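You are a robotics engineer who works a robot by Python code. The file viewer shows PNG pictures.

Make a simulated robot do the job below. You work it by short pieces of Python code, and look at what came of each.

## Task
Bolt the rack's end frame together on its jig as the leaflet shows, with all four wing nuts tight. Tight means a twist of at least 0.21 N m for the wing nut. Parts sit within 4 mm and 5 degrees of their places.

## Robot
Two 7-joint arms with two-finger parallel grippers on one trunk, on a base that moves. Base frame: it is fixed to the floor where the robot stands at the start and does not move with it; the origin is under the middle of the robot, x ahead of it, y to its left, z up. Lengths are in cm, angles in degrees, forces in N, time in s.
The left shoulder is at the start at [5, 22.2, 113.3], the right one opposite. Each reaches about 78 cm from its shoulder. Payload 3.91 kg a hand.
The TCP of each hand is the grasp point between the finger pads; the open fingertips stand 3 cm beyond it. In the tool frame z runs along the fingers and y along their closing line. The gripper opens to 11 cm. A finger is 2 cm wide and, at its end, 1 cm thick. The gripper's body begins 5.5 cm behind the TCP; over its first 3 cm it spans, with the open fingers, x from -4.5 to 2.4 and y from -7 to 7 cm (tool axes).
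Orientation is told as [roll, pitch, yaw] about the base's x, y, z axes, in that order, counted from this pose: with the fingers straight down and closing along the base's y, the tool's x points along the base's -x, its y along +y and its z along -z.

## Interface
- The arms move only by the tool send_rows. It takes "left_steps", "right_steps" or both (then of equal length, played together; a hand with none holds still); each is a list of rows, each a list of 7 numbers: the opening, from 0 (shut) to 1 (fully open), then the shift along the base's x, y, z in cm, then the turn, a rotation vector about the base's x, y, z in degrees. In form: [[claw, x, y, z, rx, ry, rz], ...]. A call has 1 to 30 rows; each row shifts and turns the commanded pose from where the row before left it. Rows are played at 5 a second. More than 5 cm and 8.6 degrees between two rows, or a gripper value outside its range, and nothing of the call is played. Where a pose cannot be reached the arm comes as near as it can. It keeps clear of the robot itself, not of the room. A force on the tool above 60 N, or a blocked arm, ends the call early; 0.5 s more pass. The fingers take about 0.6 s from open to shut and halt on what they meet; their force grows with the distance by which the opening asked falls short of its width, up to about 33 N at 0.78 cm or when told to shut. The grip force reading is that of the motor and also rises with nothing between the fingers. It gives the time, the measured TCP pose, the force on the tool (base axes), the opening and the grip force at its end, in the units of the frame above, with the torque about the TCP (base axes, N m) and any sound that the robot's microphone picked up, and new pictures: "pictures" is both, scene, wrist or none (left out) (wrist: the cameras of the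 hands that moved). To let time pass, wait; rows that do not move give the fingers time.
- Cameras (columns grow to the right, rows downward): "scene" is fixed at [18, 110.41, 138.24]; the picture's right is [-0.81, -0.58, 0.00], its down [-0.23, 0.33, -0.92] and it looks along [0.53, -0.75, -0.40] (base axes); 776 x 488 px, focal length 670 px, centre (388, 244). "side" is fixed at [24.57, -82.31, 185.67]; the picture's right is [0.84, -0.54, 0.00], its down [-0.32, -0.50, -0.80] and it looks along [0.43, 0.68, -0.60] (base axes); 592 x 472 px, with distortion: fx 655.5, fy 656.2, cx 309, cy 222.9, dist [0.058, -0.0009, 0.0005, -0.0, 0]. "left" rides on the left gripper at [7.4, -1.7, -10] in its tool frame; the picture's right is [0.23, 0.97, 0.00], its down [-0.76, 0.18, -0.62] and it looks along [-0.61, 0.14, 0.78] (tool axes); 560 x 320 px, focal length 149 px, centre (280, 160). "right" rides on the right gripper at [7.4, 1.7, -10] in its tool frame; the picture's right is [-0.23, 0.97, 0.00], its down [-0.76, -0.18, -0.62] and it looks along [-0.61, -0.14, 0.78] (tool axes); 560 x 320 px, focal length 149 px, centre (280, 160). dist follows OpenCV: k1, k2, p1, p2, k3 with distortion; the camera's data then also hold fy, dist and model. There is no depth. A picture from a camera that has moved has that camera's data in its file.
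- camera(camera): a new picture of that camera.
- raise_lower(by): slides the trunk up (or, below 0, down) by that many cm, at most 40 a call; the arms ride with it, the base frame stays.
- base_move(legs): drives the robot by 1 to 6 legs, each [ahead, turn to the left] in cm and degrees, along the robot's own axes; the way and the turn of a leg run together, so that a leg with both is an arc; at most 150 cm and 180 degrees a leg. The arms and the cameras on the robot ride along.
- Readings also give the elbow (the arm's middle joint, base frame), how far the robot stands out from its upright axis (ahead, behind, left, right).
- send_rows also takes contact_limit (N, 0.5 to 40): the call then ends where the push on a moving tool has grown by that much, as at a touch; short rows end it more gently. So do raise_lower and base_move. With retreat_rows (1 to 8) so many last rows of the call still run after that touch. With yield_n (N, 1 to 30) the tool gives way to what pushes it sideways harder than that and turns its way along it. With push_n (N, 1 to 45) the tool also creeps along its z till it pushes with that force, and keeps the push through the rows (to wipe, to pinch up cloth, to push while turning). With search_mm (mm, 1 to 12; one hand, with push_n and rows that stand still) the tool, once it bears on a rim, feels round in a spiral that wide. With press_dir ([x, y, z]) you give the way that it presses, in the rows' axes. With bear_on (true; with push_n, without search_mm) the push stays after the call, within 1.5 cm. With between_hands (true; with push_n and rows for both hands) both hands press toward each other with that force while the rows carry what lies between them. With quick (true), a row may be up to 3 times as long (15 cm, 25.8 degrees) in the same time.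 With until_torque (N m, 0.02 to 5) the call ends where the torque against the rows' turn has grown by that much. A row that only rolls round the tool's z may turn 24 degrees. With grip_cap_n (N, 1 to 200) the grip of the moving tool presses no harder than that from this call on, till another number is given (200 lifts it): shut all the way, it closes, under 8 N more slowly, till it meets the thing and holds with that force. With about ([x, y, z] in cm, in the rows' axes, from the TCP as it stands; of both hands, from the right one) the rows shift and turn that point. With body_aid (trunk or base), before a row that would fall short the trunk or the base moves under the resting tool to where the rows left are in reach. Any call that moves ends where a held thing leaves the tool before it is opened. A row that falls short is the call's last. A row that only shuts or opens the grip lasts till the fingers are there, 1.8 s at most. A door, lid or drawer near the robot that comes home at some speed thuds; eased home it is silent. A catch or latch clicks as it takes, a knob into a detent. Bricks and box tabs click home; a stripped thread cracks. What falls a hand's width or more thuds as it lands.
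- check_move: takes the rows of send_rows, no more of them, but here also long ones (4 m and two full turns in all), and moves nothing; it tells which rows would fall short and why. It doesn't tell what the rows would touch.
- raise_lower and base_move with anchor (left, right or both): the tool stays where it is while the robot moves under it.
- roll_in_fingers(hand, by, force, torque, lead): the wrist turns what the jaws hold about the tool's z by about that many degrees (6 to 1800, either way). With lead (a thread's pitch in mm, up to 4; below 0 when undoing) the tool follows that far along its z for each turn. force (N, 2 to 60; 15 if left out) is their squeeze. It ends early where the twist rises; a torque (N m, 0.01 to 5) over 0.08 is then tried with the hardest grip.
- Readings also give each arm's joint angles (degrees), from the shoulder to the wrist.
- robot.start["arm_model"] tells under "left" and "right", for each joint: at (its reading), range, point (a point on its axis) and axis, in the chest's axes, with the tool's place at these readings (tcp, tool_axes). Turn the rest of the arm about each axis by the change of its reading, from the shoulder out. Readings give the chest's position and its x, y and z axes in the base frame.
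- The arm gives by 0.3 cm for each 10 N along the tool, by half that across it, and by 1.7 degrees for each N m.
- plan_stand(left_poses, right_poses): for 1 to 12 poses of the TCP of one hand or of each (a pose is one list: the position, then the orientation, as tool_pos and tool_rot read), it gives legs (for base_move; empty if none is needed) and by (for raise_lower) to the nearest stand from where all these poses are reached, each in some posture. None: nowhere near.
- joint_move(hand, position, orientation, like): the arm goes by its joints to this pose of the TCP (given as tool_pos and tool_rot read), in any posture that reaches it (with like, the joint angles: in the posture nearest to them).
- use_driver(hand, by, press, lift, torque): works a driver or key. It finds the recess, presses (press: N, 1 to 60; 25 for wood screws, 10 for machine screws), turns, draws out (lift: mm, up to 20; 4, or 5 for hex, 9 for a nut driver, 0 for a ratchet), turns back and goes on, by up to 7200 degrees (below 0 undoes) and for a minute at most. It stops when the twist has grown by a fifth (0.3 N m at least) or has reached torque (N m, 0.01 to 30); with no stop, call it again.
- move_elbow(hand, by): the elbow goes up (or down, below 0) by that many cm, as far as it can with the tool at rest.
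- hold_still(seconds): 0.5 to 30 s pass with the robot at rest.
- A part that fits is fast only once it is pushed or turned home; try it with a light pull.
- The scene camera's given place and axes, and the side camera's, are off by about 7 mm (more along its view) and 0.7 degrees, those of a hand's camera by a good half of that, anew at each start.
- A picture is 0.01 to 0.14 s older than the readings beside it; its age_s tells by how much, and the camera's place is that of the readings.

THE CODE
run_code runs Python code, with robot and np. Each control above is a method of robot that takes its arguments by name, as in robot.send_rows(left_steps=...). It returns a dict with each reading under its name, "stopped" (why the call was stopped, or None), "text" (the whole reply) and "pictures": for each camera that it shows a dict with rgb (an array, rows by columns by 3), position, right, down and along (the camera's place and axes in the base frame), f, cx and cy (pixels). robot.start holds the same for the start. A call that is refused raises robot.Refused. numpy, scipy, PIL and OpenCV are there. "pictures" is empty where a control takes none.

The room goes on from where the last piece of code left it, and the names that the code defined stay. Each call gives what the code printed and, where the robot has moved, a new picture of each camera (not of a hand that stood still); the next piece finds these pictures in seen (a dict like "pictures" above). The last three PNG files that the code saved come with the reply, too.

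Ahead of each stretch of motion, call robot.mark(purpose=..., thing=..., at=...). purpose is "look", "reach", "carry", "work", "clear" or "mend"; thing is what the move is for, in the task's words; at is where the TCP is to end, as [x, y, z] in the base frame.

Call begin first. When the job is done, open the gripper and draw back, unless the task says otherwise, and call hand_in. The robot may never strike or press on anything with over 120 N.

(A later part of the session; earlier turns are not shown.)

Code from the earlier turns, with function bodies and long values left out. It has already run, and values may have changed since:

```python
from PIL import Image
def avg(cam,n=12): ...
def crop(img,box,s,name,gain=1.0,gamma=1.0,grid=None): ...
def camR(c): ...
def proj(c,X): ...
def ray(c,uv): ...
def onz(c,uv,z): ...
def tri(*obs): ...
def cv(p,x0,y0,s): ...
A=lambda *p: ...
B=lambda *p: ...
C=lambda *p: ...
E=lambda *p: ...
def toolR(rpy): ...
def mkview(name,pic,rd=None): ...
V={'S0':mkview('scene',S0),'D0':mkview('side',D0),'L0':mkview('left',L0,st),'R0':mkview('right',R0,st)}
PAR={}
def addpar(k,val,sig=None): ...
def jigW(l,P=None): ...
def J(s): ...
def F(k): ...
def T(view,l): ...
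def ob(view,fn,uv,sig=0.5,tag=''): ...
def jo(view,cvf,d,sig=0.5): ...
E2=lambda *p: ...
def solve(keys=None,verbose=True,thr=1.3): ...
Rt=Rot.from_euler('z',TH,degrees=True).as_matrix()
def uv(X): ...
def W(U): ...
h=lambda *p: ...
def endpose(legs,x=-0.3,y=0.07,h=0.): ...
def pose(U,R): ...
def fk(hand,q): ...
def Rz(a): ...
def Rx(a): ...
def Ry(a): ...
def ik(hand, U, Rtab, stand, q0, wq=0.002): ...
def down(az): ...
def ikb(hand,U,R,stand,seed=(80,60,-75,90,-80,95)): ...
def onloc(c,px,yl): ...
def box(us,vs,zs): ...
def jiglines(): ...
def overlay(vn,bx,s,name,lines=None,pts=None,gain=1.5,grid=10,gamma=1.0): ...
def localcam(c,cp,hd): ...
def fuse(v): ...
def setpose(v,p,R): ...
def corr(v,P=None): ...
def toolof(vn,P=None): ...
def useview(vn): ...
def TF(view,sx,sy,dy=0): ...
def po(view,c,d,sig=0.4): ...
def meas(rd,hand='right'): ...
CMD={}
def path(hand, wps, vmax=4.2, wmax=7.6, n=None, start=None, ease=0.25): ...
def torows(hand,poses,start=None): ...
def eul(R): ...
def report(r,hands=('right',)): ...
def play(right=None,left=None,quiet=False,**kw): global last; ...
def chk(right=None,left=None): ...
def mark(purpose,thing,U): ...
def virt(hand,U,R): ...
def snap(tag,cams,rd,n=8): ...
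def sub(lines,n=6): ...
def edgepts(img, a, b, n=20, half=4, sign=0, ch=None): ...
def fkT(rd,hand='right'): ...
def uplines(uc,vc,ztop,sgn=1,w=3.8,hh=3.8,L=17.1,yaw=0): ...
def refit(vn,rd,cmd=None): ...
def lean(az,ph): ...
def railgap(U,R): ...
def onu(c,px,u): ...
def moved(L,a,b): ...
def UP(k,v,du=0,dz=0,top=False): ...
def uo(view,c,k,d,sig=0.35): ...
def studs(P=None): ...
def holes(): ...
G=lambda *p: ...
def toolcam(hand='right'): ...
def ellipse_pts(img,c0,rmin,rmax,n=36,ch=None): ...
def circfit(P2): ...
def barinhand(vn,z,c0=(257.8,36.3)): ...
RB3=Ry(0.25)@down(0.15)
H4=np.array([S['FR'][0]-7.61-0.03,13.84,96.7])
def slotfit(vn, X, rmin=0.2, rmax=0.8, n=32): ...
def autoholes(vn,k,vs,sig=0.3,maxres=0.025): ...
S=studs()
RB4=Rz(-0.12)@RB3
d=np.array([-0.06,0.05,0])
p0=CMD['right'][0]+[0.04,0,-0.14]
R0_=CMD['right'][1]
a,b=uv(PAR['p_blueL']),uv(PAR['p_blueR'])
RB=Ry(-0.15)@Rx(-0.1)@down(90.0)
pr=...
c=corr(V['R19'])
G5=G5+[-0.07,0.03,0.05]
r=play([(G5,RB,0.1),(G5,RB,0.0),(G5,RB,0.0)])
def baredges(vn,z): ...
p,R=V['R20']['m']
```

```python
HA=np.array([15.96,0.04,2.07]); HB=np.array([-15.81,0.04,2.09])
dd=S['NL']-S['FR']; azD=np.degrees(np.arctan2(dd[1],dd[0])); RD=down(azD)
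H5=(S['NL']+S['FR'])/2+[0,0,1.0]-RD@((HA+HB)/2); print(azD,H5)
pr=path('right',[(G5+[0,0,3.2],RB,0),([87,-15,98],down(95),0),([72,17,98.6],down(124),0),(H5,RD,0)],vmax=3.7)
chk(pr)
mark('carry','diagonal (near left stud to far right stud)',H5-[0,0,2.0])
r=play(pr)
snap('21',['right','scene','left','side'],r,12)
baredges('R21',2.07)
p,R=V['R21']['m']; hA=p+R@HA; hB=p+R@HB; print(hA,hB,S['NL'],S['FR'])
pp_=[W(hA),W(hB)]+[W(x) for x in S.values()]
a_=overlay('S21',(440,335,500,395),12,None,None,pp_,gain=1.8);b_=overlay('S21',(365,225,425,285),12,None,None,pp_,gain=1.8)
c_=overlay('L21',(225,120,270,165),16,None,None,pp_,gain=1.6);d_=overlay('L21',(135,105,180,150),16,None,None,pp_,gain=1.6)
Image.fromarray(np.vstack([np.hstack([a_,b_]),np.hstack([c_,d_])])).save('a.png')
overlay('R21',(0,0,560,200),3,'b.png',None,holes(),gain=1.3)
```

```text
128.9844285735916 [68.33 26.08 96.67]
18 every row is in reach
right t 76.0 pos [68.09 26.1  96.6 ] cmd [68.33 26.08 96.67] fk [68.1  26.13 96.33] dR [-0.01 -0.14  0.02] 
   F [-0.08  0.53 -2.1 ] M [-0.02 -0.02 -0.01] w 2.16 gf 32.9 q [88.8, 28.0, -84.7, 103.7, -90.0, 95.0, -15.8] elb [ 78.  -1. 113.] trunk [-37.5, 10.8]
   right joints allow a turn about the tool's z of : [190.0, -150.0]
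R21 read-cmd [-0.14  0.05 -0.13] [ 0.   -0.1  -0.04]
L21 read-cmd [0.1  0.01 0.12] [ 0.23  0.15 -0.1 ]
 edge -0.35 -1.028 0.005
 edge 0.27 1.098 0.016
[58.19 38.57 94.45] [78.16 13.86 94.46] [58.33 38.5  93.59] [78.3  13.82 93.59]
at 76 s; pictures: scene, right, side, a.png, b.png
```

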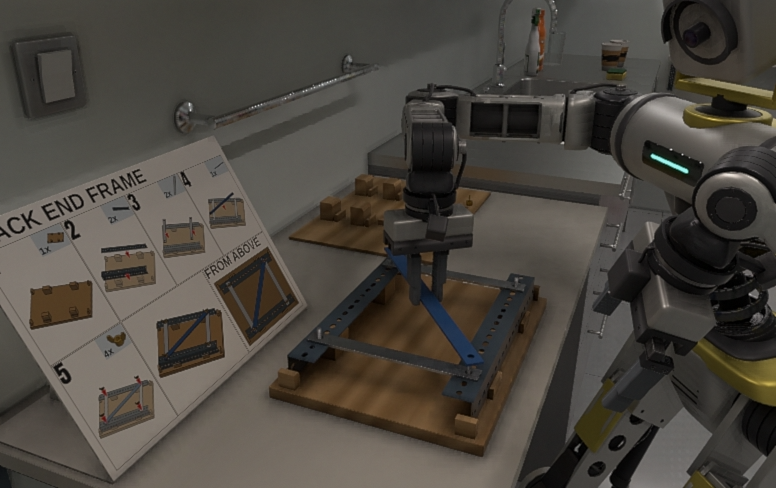

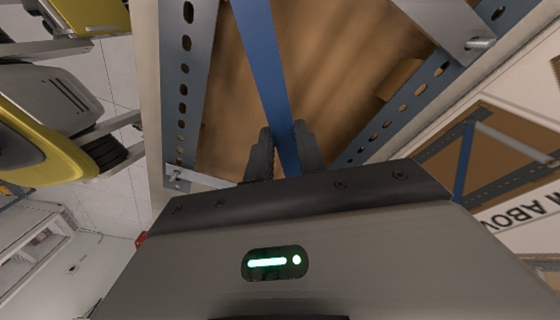

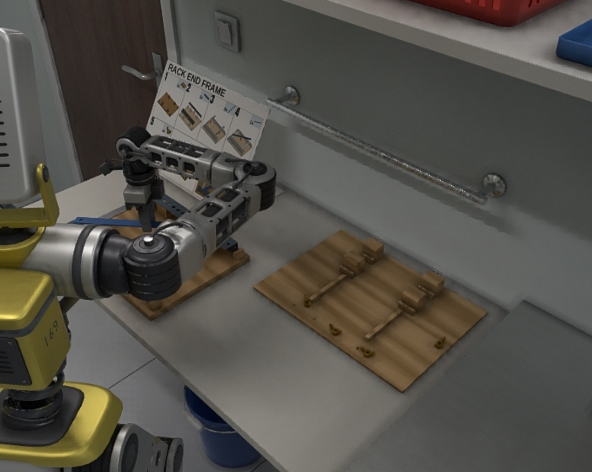

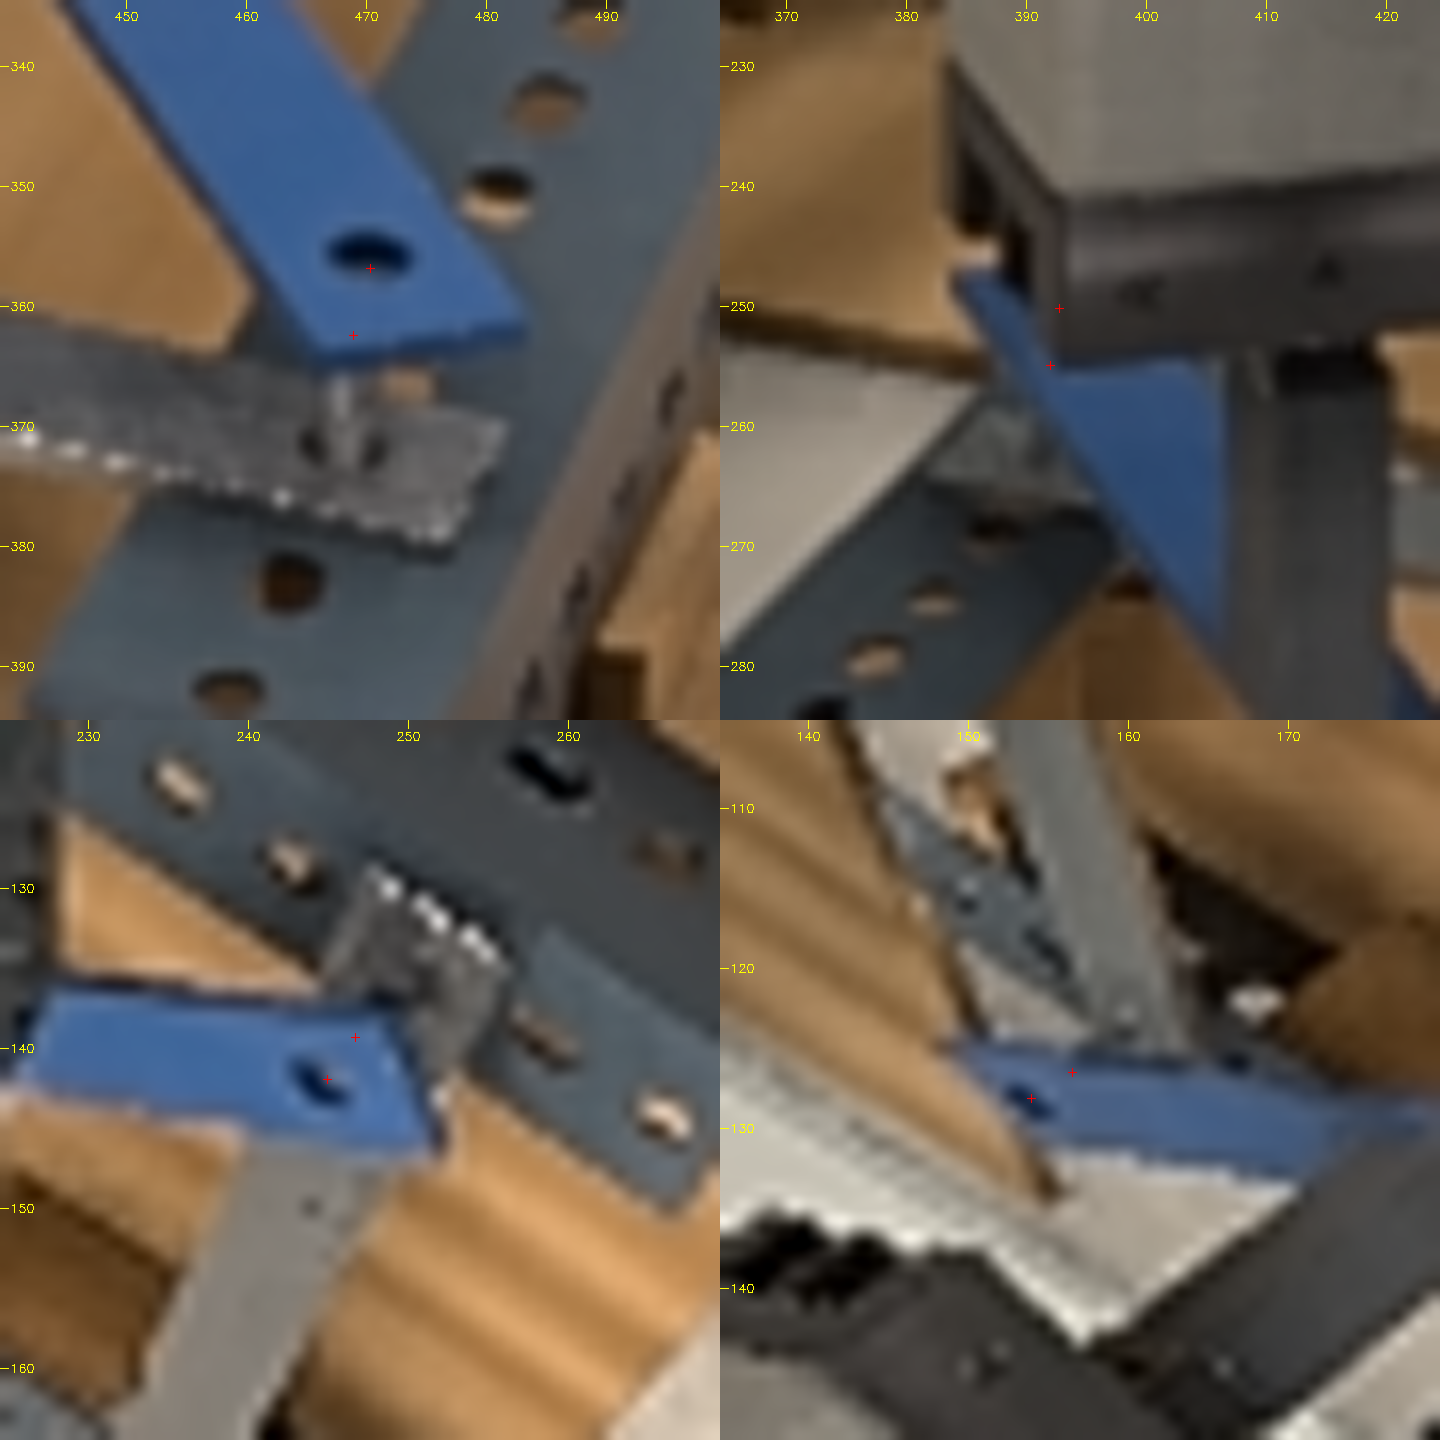

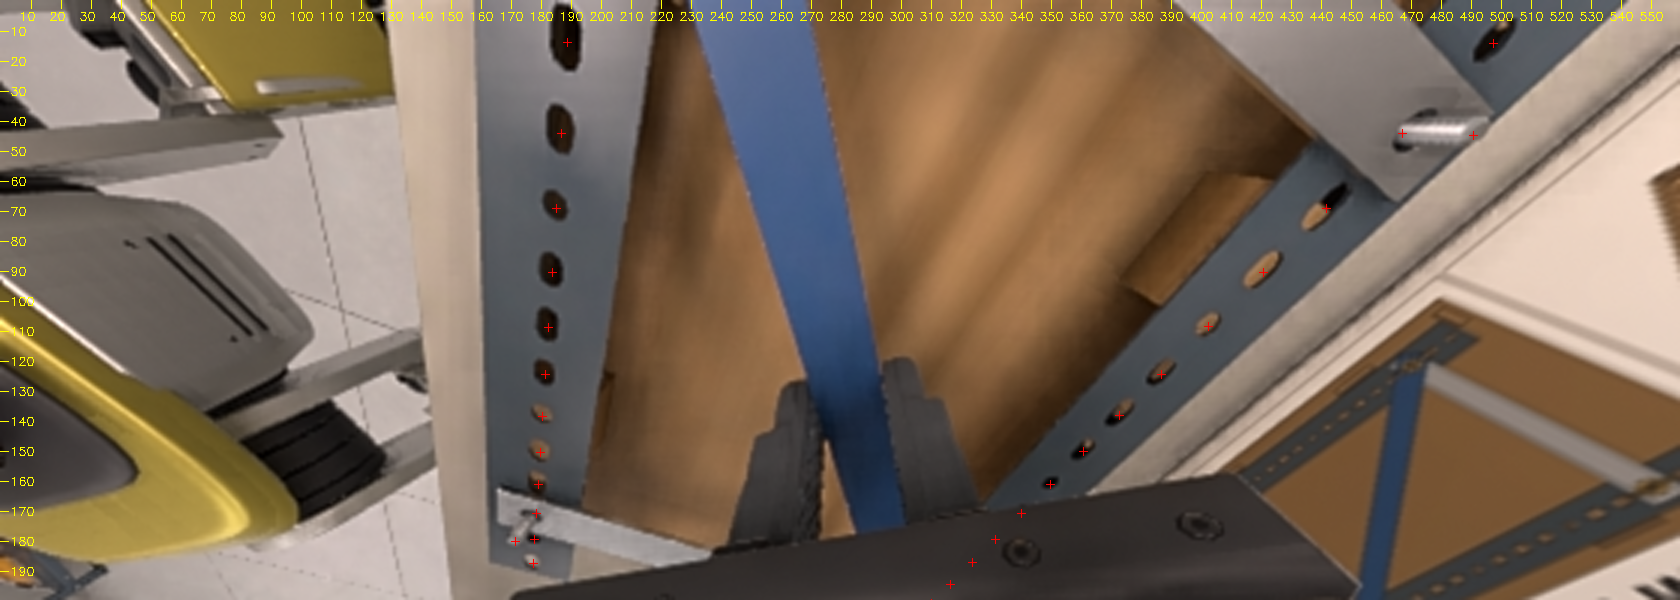

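```python
useview('R21')
autoholes('R21','uN',[6.65,4.75,2.85,.95,-.95,-2.85,-4.75]); autoholes('R21','uF',[10.45,8.55,6.65,4.75,2.85])
SD=solve(); S=studs(); print(S,PAR['right'],PAR['s_R21'])
p,R=toolof('R21'); p=uv(p); R=Rt.T@R; print(p,p+R@HA,p+R@HB,eul(R))
cS=corr(V['S21']); cL=corr(V['L11'])
X,e=tri((cS,cv((369,253),440,335,12)),(cL,cv((319,1083-720),225,120,16))); print(uv(X),e)
for z in (94.45,94.55): print(uv(onz(cL,cv((1026-720,1102-720),135,105,16),z)))
```

```text
R21 uN 4.75 [-0.03  0.06] 0.33 0.26 0.006 True
R21 uN 2.85 [-0.02  0.06] 0.33 0.2 0.005 True
R21 uN 0.95 [-0.02  0.07] 0.32 0.05 0.005 True
R21 uN -0.95 [-0.02  0.06] 0.32 0.19 0.005 True
R21 uN -2.85 [-0.02  0.07] 0.32 0.27 0.006 True
R21 uN -4.75 [-0.02  0.06] 0.33 0.17 0.007 True
R21 uF 10.45 [-0.02 -0.02] 0.35 0.22 0.023 True
R21 uF 8.55 [-0.02  0.03] 0.38 0.14 0.013 True
R21 uF 6.65 [-0.01  0.04] 0.38 0.0 0.015 True
R21 uF 4.75 [-0.04  0.04] 0.39 0.13 0.005 True
R21 uF 2.85 [-0.04  0.07] 0.38 0.21 0.012 True
rms 0.2750127782853233
 big S0 -a b 0 [-0.53 -1.37]
 big L0 fing [-0.73  1.18]
 big R10 top [0.22 1.39]
{'NL': array([58.31, 38.52, 93.58]), 'NR': array([58.27, 13.82, 93.58]), 'FL': array([78.38, 38.53, 93.58]), 'FR': array([78.31, 13.83, 93.58])} [-0.29  0.52  0.09  0.39  0.21 -0.32] [ 0.02 -0.03  0.02  0.01 -0.01  0.02]
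[68.2  26.1  96.55] [58.2  38.54 94.46] [78.18 13.84 94.48] [  0.1   -0.07 -51.03]
[58.21 38.55 94.59] [array([-0. , -0.1]), array([ 0., -0.])]
[78.62 13.65 94.45]
[78.35 13.81 94.55]
at 76 s; pictures: none, as the robot has not moved
```

```python
d=np.array([0.09,-0.03,0])
r=play(path('right',[(H5+d+[0,0,-0.3],RD,0),(H5+d+[0,0,-2.15],RD,0)],vmax=0.45),contact_limit=4)
snap('22',['right','scene','left','side'],r,6)
crop(V['S22']['rgb'],(365,225,545,415),6,'a.png',1.7)
crop(V['L22']['rgb'],(110,40,290,190),7,'b.png',1.6)
```

```text
right t 78.2 pos [68.41 25.96 94.73] cmd [68.41 25.96 94.73] fk [68.31 26.09 94.71] dR [0. 0. 0.] 
   F [ 0.3  -0.48 -3.2 ] M [0.01 0.02 0.  ] w 2.16 gf 32.3 q [86.9, 28.4, -85.9, 103.7, -92.1, 93.2, -16.3] elb [ 78.  -1. 112.] trunk [-37.7, 10.5]
STOPPED stopped in row 7 (right hand): the force on the tool changed by as much as was asked; the commanded pose now lies on the row's line, as far along as the tool got
   right joints allow a turn about the tool's z of : [190.0, -150.0]
   stopped in row 7 (right hand) : the force on the tool changed by as much as was asked; the commanded pose now lies on the row's line, as far along as the tool got
R22 read-cmd [ 0.04  0.06 -0.08] [-0.02  0.03 -0.05]
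L22 read-cmd [0.09 0.01 0.11] [ 0.22  0.15 -0.1 ]
at 78 s; pictures: scene, right, side, a.png, b.png
```

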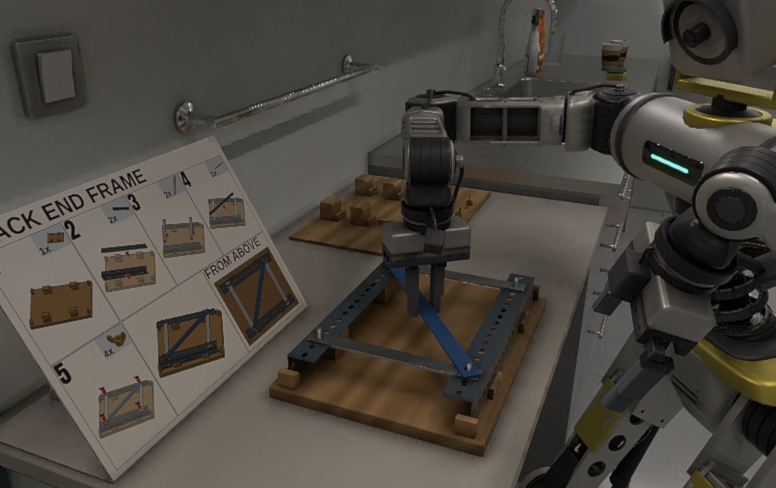

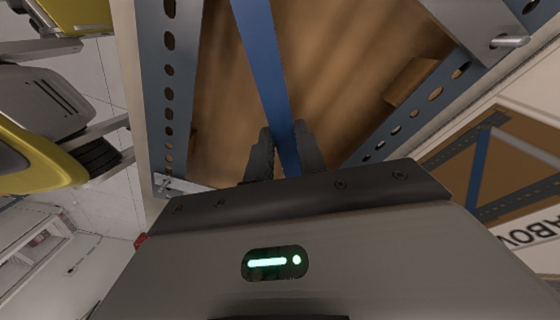

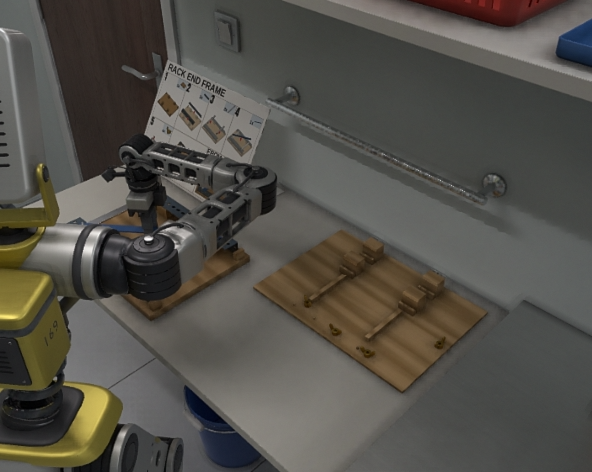

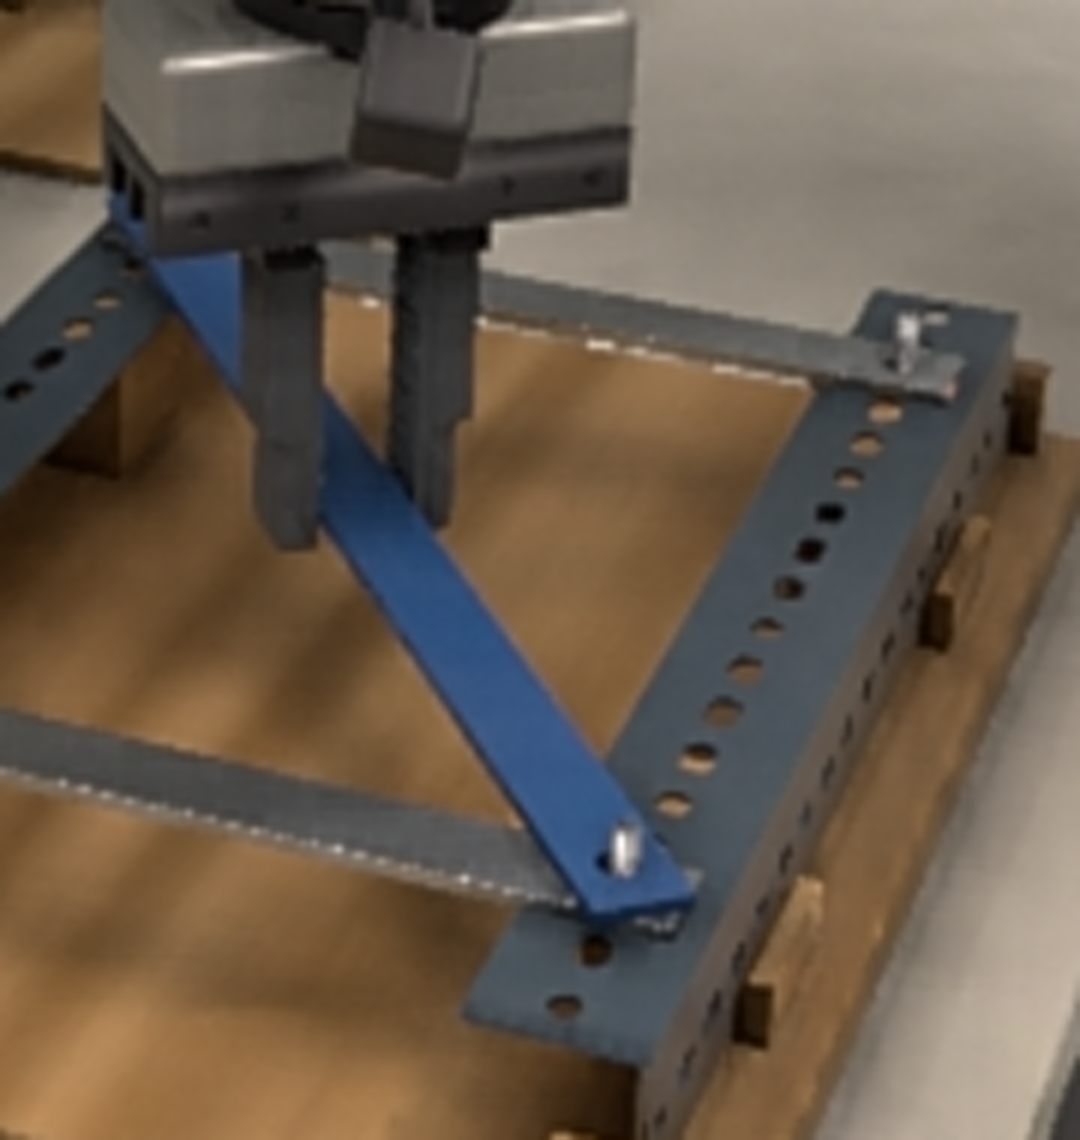

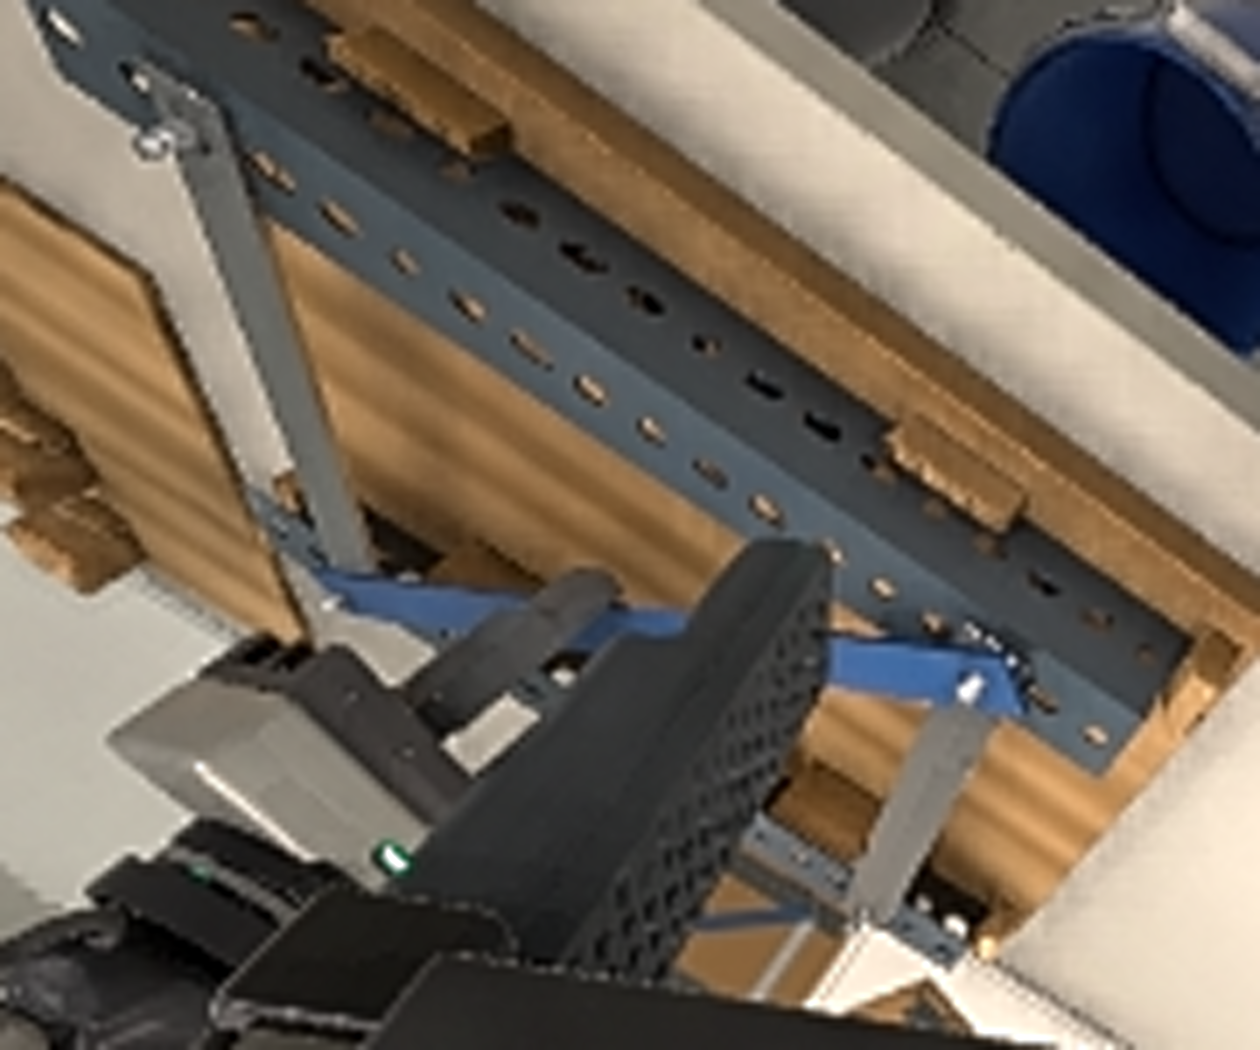

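```python
CC={k:corr(V[k]) for k in V}
def trio(d):
    X,e=tri(*[(CC[k],cv(p,*c)) for k,(c,p) in d.items()]); return uv(X),np.round(np.abs(e).max(),1)
c12,c11,c20,c7,c15,c19,c3=(180,0,5),(130,0,5),(60,0,5),(320,0,6),(130,0,5),(80,0,4),(90,0,5)
tips={'n1':[{'R12':(c12,(15,395)),'R11':(c11,(349,358)),'R20':(c20,(220,264)),'R19':(c19,(209,205)),'R7':(c7,(1422,1195))},{'R12':(c12,(58,562)),'R11':(c11,(380,506)),'R20':(c20,(322,463)),'R19':(c19,(265,341)),'R7':(c7,(1400,1028))}],
'n2':[{'R15':(c15,(500,520)),'R7':(c7,(1264,578)),'R3':(c3,(372,745))},{'R15':(c15,(554,644)),'R7':(c7,(1183,459)),'R3':(c3,(431,802))}],
'n3':[{'R7':(c7,(1040,186)),'D0':((245,215,6),(703,793))},{'R7':(c7,(936,108)),'D0':((245,215,6),(771,826))}],
'n4':[{'R7':(c7,(164,43)),'S0':((280,155,7),(1027,165)),'D0':((245,215,6),(1194,735))},{'R7':(c7,(276,12)),'S0':((280,155,7),(1097,179))}]}
NUT={}
for k,(d1,d2) in tips.items():
    (p1,e1),(p2,e2)=trio(d1),trio(d2); dd=p1-p2; NUT[k]=(uv(PAR['p_'+k]),np.degrees(np.arctan2(dd[1],dd[0])))
    print(k,uv(PAR['p_'+k]),p1,e1,p2,e2,'mid',(p1+p2)/2,'span',np.linalg.norm(dd).round(2),'az',NUT[k][1].round(1))
ims=[crop(V['R7']['rgb'],(485,65,545,115),12,None,1.6),crop(V['R8']['rgb'],(485,0,545,50),12,None,1.6),crop(V['R16']['rgb'],(200,100,260,150),12,None,1.6),crop(V['R7']['rgb'],(325,0,385,50),12,None,1.6)]
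Image.fromarray(np.vstack([np.hstack(ims[:2]),np.hstack(ims[2:])])).save('a.png')
ims=[crop(V['S22']['rgb'],(415,170,485,245),10,None,1.9,grid=10),crop(V['D22']['rgb'],(290,280,390,365),9,None,1.7,grid=10)[:750]]
Image.fromarray(np.hstack(ims)).save('b.png')
crop(V['R20']['rgb'],(85,35,165,105),14,'c.png',1.3,grid=10)
```

```text
n1 [ 80.42 -13.42  87.58] [ 80.82 -12.25  88.41] 0.7 [ 79.97 -14.61  88.4 ] 0.5 mid [ 80.39 -13.43  88.41] span 2.51 az 70.1
n2 [ 78.44 -23.32  87.56] [ 78.78 -21.88  88.7 ] 1.3 [ 78.66 -24.43  88.51] 1.2 mid [ 78.72 -23.16  88.61] span 2.56 az 87.3
n3 [ 78.6  -31.79  87.61] [ 78.2  -30.62  88.47] 0.4 [ 78.78 -33.08  88.32] 0.2 mid [ 78.49 -31.85  88.39] span 2.53 az 103.4
n4 [ 90.46 -40.57  87.55] [ 91.77 -40.63  88.47] 0.3 [ 89.22 -40.54  88.38] 0.1 mid [ 90.5  -40.58  88.43] span 2.55 az -2.1
at 78 s; pictures: a.png, b.png, c.png
```

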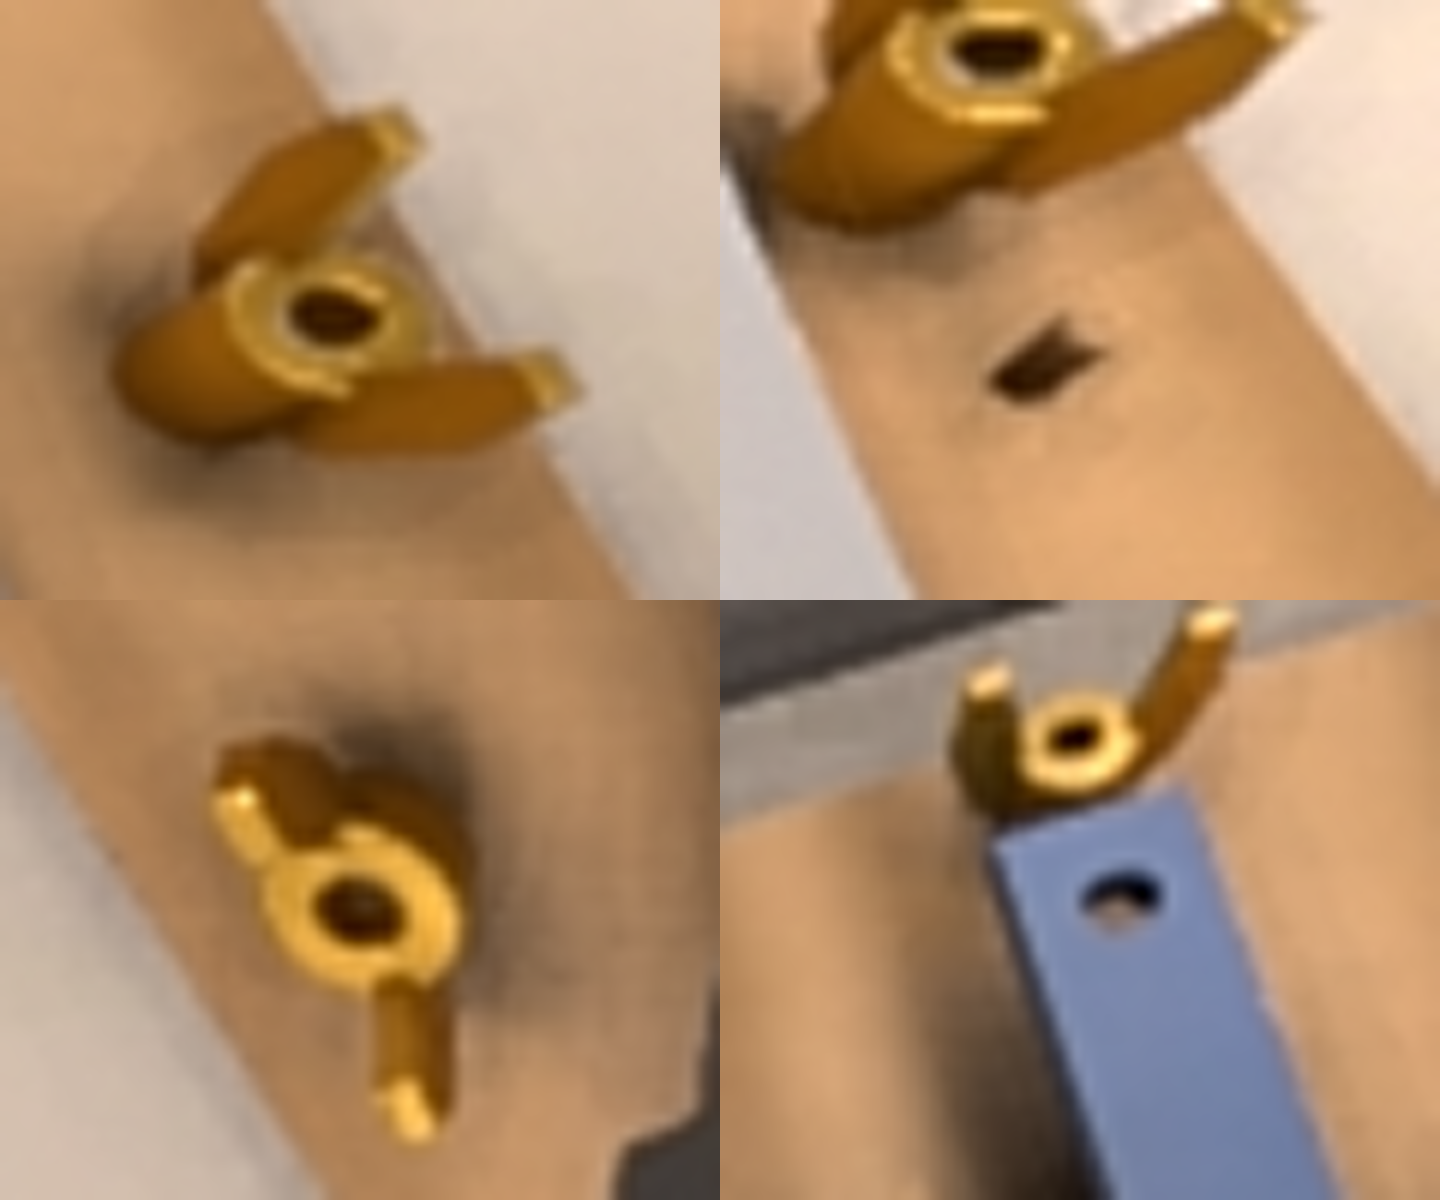

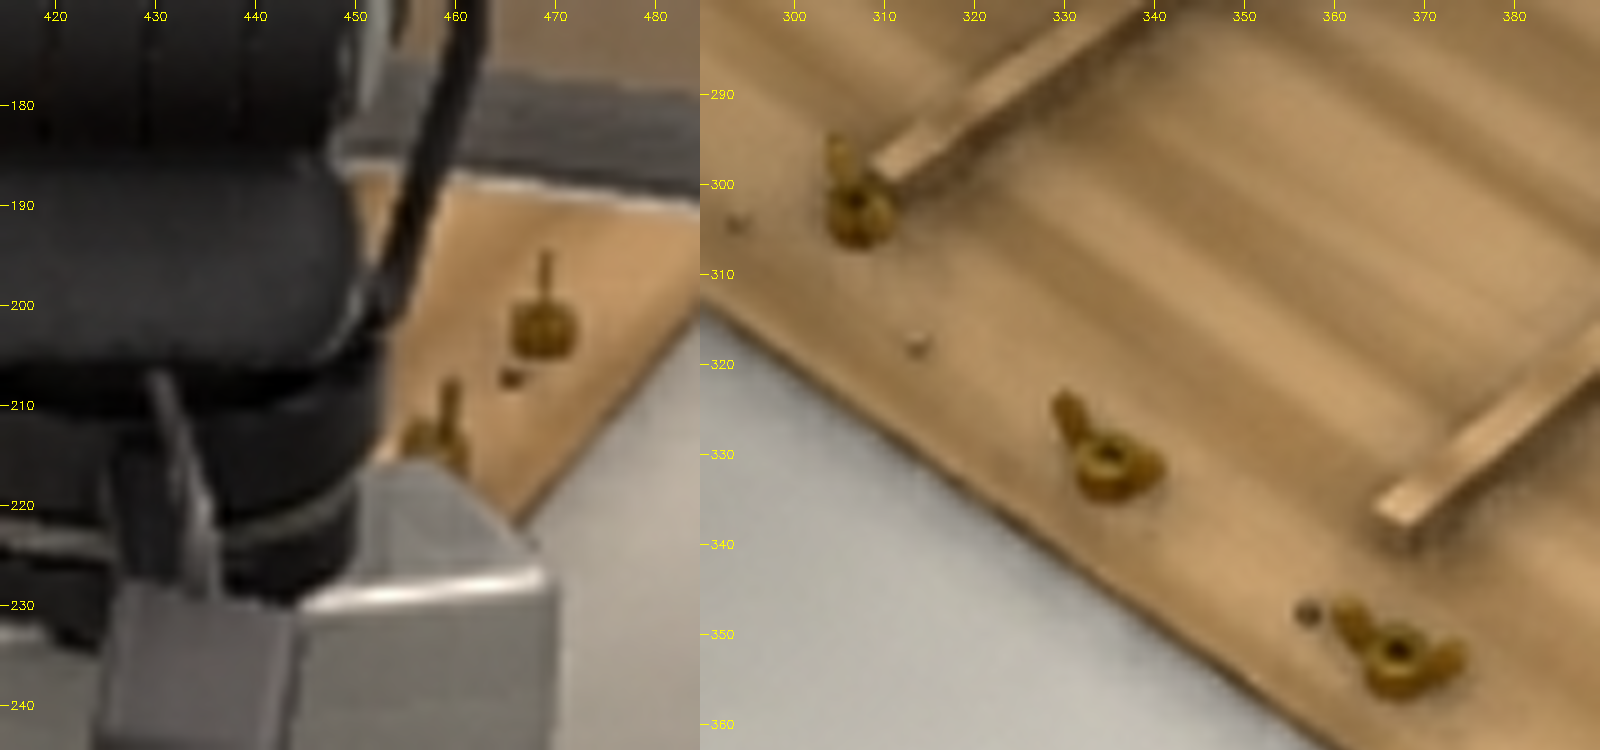

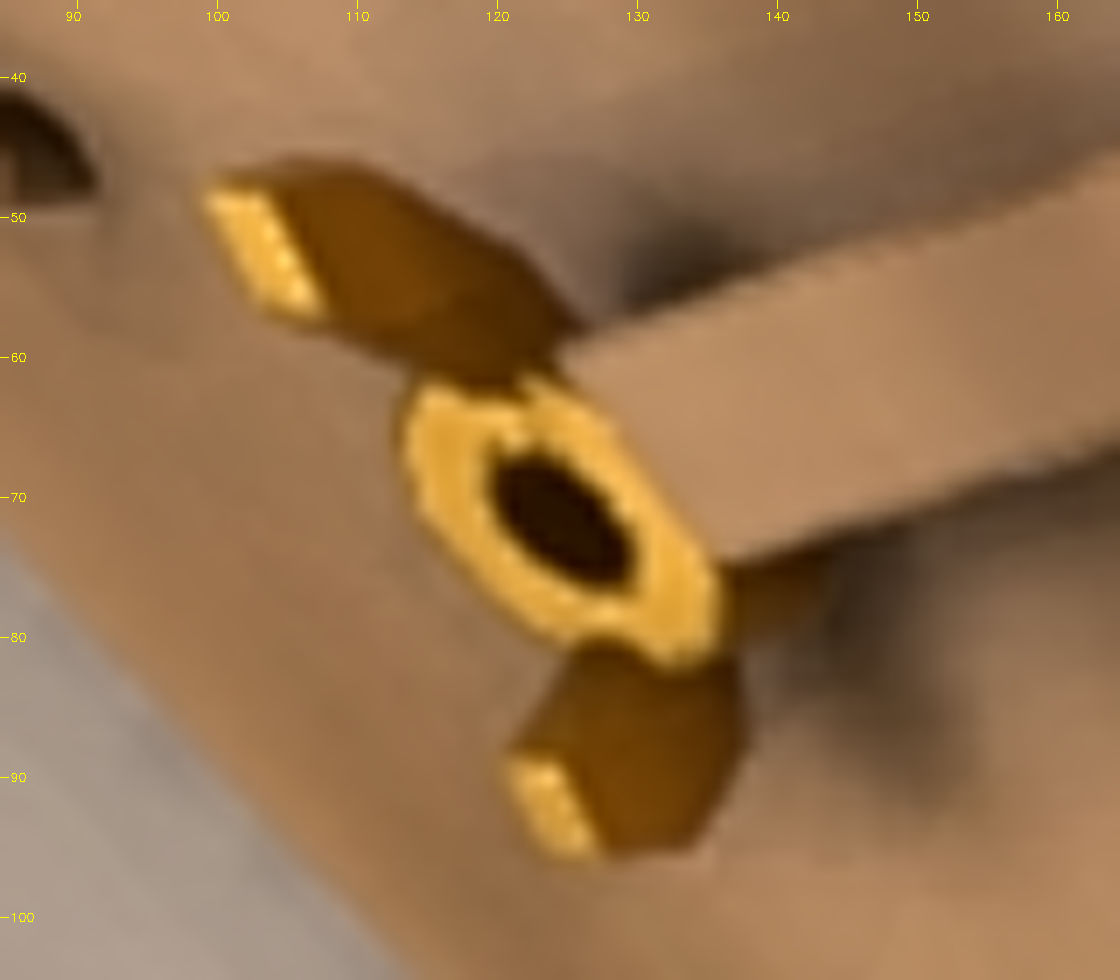

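```python
def onplane(c,px,X0_,n):
    d=uv(ray(c,px)); o=uv(c['position']); return o+d*((X0_-o)@n)/(d@n)
c0,az=NUT['n1']; ex=np.array([np.cos(np.radians(az)),np.sin(np.radians(az)),0]); en=np.array([ex[1],-ex[0],0])
for p in [(262,188),(325,312),(345,158),(510,245),(590,330),(480,380),(560,757),(600,850),(685,848),(748,735),(600,645),(735,650)]:
    X=onplane(CC['R20'],cv(p,85,35,14),c0+0.13*en,en)-c0; print(p,round(X@ex,2),round(X[2],2))
print([((uv(onz(CC['R20'],cv(p,85,35,14),88.41))-c0)@np.c_[ex,en]).round(2) for p in [(205,195),(262,188),(325,312),(265,315),(505,760),(560,757),(600,850),(550,852)]])
c0,az=NUT['n2']; c=CC['R16']; g=lambda *p:cv((p[0],p[1]-600),200,100,12)
P2=np.array([uv(onz(c,g(*p),c0[2]))[:2] for p in [(262,900),(290,965),(350,990),(440,965),(460,915),(430,855),(370,828)]]); print(circfit(P2))
P2=np.array([uv(onz(c,g(*p),c0[2]))[:2] for p in [(313,908),(358,872),(405,912),(362,946)]]); print(circfit(P2))
print([uv(onz(c,g(*p),88.41)) for p in [(243,827),(406,1110)]])
for z in (86.5,86.6,86.7): print(z,[np.linalg.norm(uv(onz(CC['R7'],cv(p,485,65,12),z))[:2]-c0[:2]).round(2) for p in [(112,370),(150,425),(215,442)]])
print(uv(onz(CC['R20'],cv((560,352),85,35,14),88.03)),uv(onz(CC['R20'],cv((722,565),85,35,14),88.03)))
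```

```text
(262, 188) 1.47 0.87
(325, 312) 0.99 0.87
(345, 158) 1.57 0.37
(510, 245) 1.18 -0.34
(590, 330) 0.79 -0.6
(480, 380) 0.64 0.21
(560, 757) -1.03 0.82
(600, 850) -1.51 0.86
(685, 848) -1.65 0.33
(748, 735) -1.22 -0.45
(600, 645) -0.59 0.25
(735, 650) -0.79 -0.63
[array([ 1.4 , -0.19]), array([1.46, 0.09]), array([0.98, 0.09]), array([ 0.93, -0.2 ]), array([-1.08, -0.16]), array([-1.03,  0.14]), array([-1.52,  0.11]), array([-1.56, -0.18])]
(array([ 78.5 , -23.43,   0.74]), np.float64(0.009798901728973686))
(array([ 78.49, -23.41,   0.33]), np.float64(0.00782145440732962))
[array([ 78.43, -22.19,  88.41]), array([ 78.45, -24.69,  88.41])]
86.5 [np.float64(0.55), np.float64(0.49), np.float64(0.6)]
86.6 [np.float64(0.63), np.float64(0.61), np.float64(0.64)]
86.7 [np.float64(0.72), np.float64(0.73), np.float64(0.7)]
[ 81.48 -12.89  88.03] [ 81.49 -13.86  88.03]
at 78 s; pictures: none, as the robot has not moved
```

```python
CMD['right'][0]=np.array([68.43,26.02,94.68]); CMD['right'][1]=RD
p0=CMD['right'][0]+[0,0,-0.15]
mark('clear','diagonal (on its studs)',p0)
r=play([(p0,RD,0.0),(p0,RD,0.25),(p0,RD,0.30)])
RNn=down(90.4); GN=np.array([78.46,-23.42,89.95])
pr=path('right',[(p0+[0,0,3.0],RD,0.3),([71,16,98.8],down(122),0.26),([77.5,-18,96],down(94),0.22),(GN+[0,0,2.6],RNn,0.22)],vmax=4.0)
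chk(pr)
mark('reach','wing nut (first)',GN)
r=play(pr)
snap('23',['right','scene','left','side'],r,8)
overlay('R23',(220,70,340,190),8,'a.png',None,[PAR[k] for k in PAR if k.startswith('p_n')],gain=1.3)
overlay('S23',(270,235,560,450),5,'b.png',None,holes(),gain=1.6)
```

```text
right t 79.8 pos [68.47 26.15 94.45] cmd [68.43 26.02 94.53] fk [68.33 26.09 94.48] dR [-0.01 -0.14 -0.08] 
   F [ 0.64  0.57 -0.2 ] M [ 0.01 -0.   -0.03] w 3.35 gf 0.0 q [86.7, 28.4, -86.1, 103.7, -92.4, 93.0, -16.3] elb [ 78.  -1. 112.] trunk [-37.7, 10.5]
   left_mean force : [0.19, -0.14, 0.07]
   right_mean force : [0.1, 0.24, 0.05]
   right joints allow a turn about the tool's z of : [190.0, -150.0]
16 every row is in reach
right t 83.4 pos [ 78.63 -23.49  92.59] cmd [ 78.46 -23.42  92.55] fk [ 78.46 -23.47  92.9 ] dR [0.1 0.1 0.2] 
   F [-0.41 -0.01  1.2 ] M [ 0.06 -0.    0.  ] w 2.43 gf 0.0 q [84.2, 122.1, -90.3, 117.3, -89.5, 84.0, -57.9] elb [ 54. -37. 115.] trunk [-37.7, 10.5]
   right joints allow a turn about the tool's z of : [230.0, -110.0]
R23 read-cmd [ 0.22 -0.06 -0.05] [0.13 0.08 0.24]
L23 read-cmd [0.07 0.01 0.14] [ 0.21  0.06 -0.13]
at 83 s; pictures: scene, right, side, a.png, b.png
```

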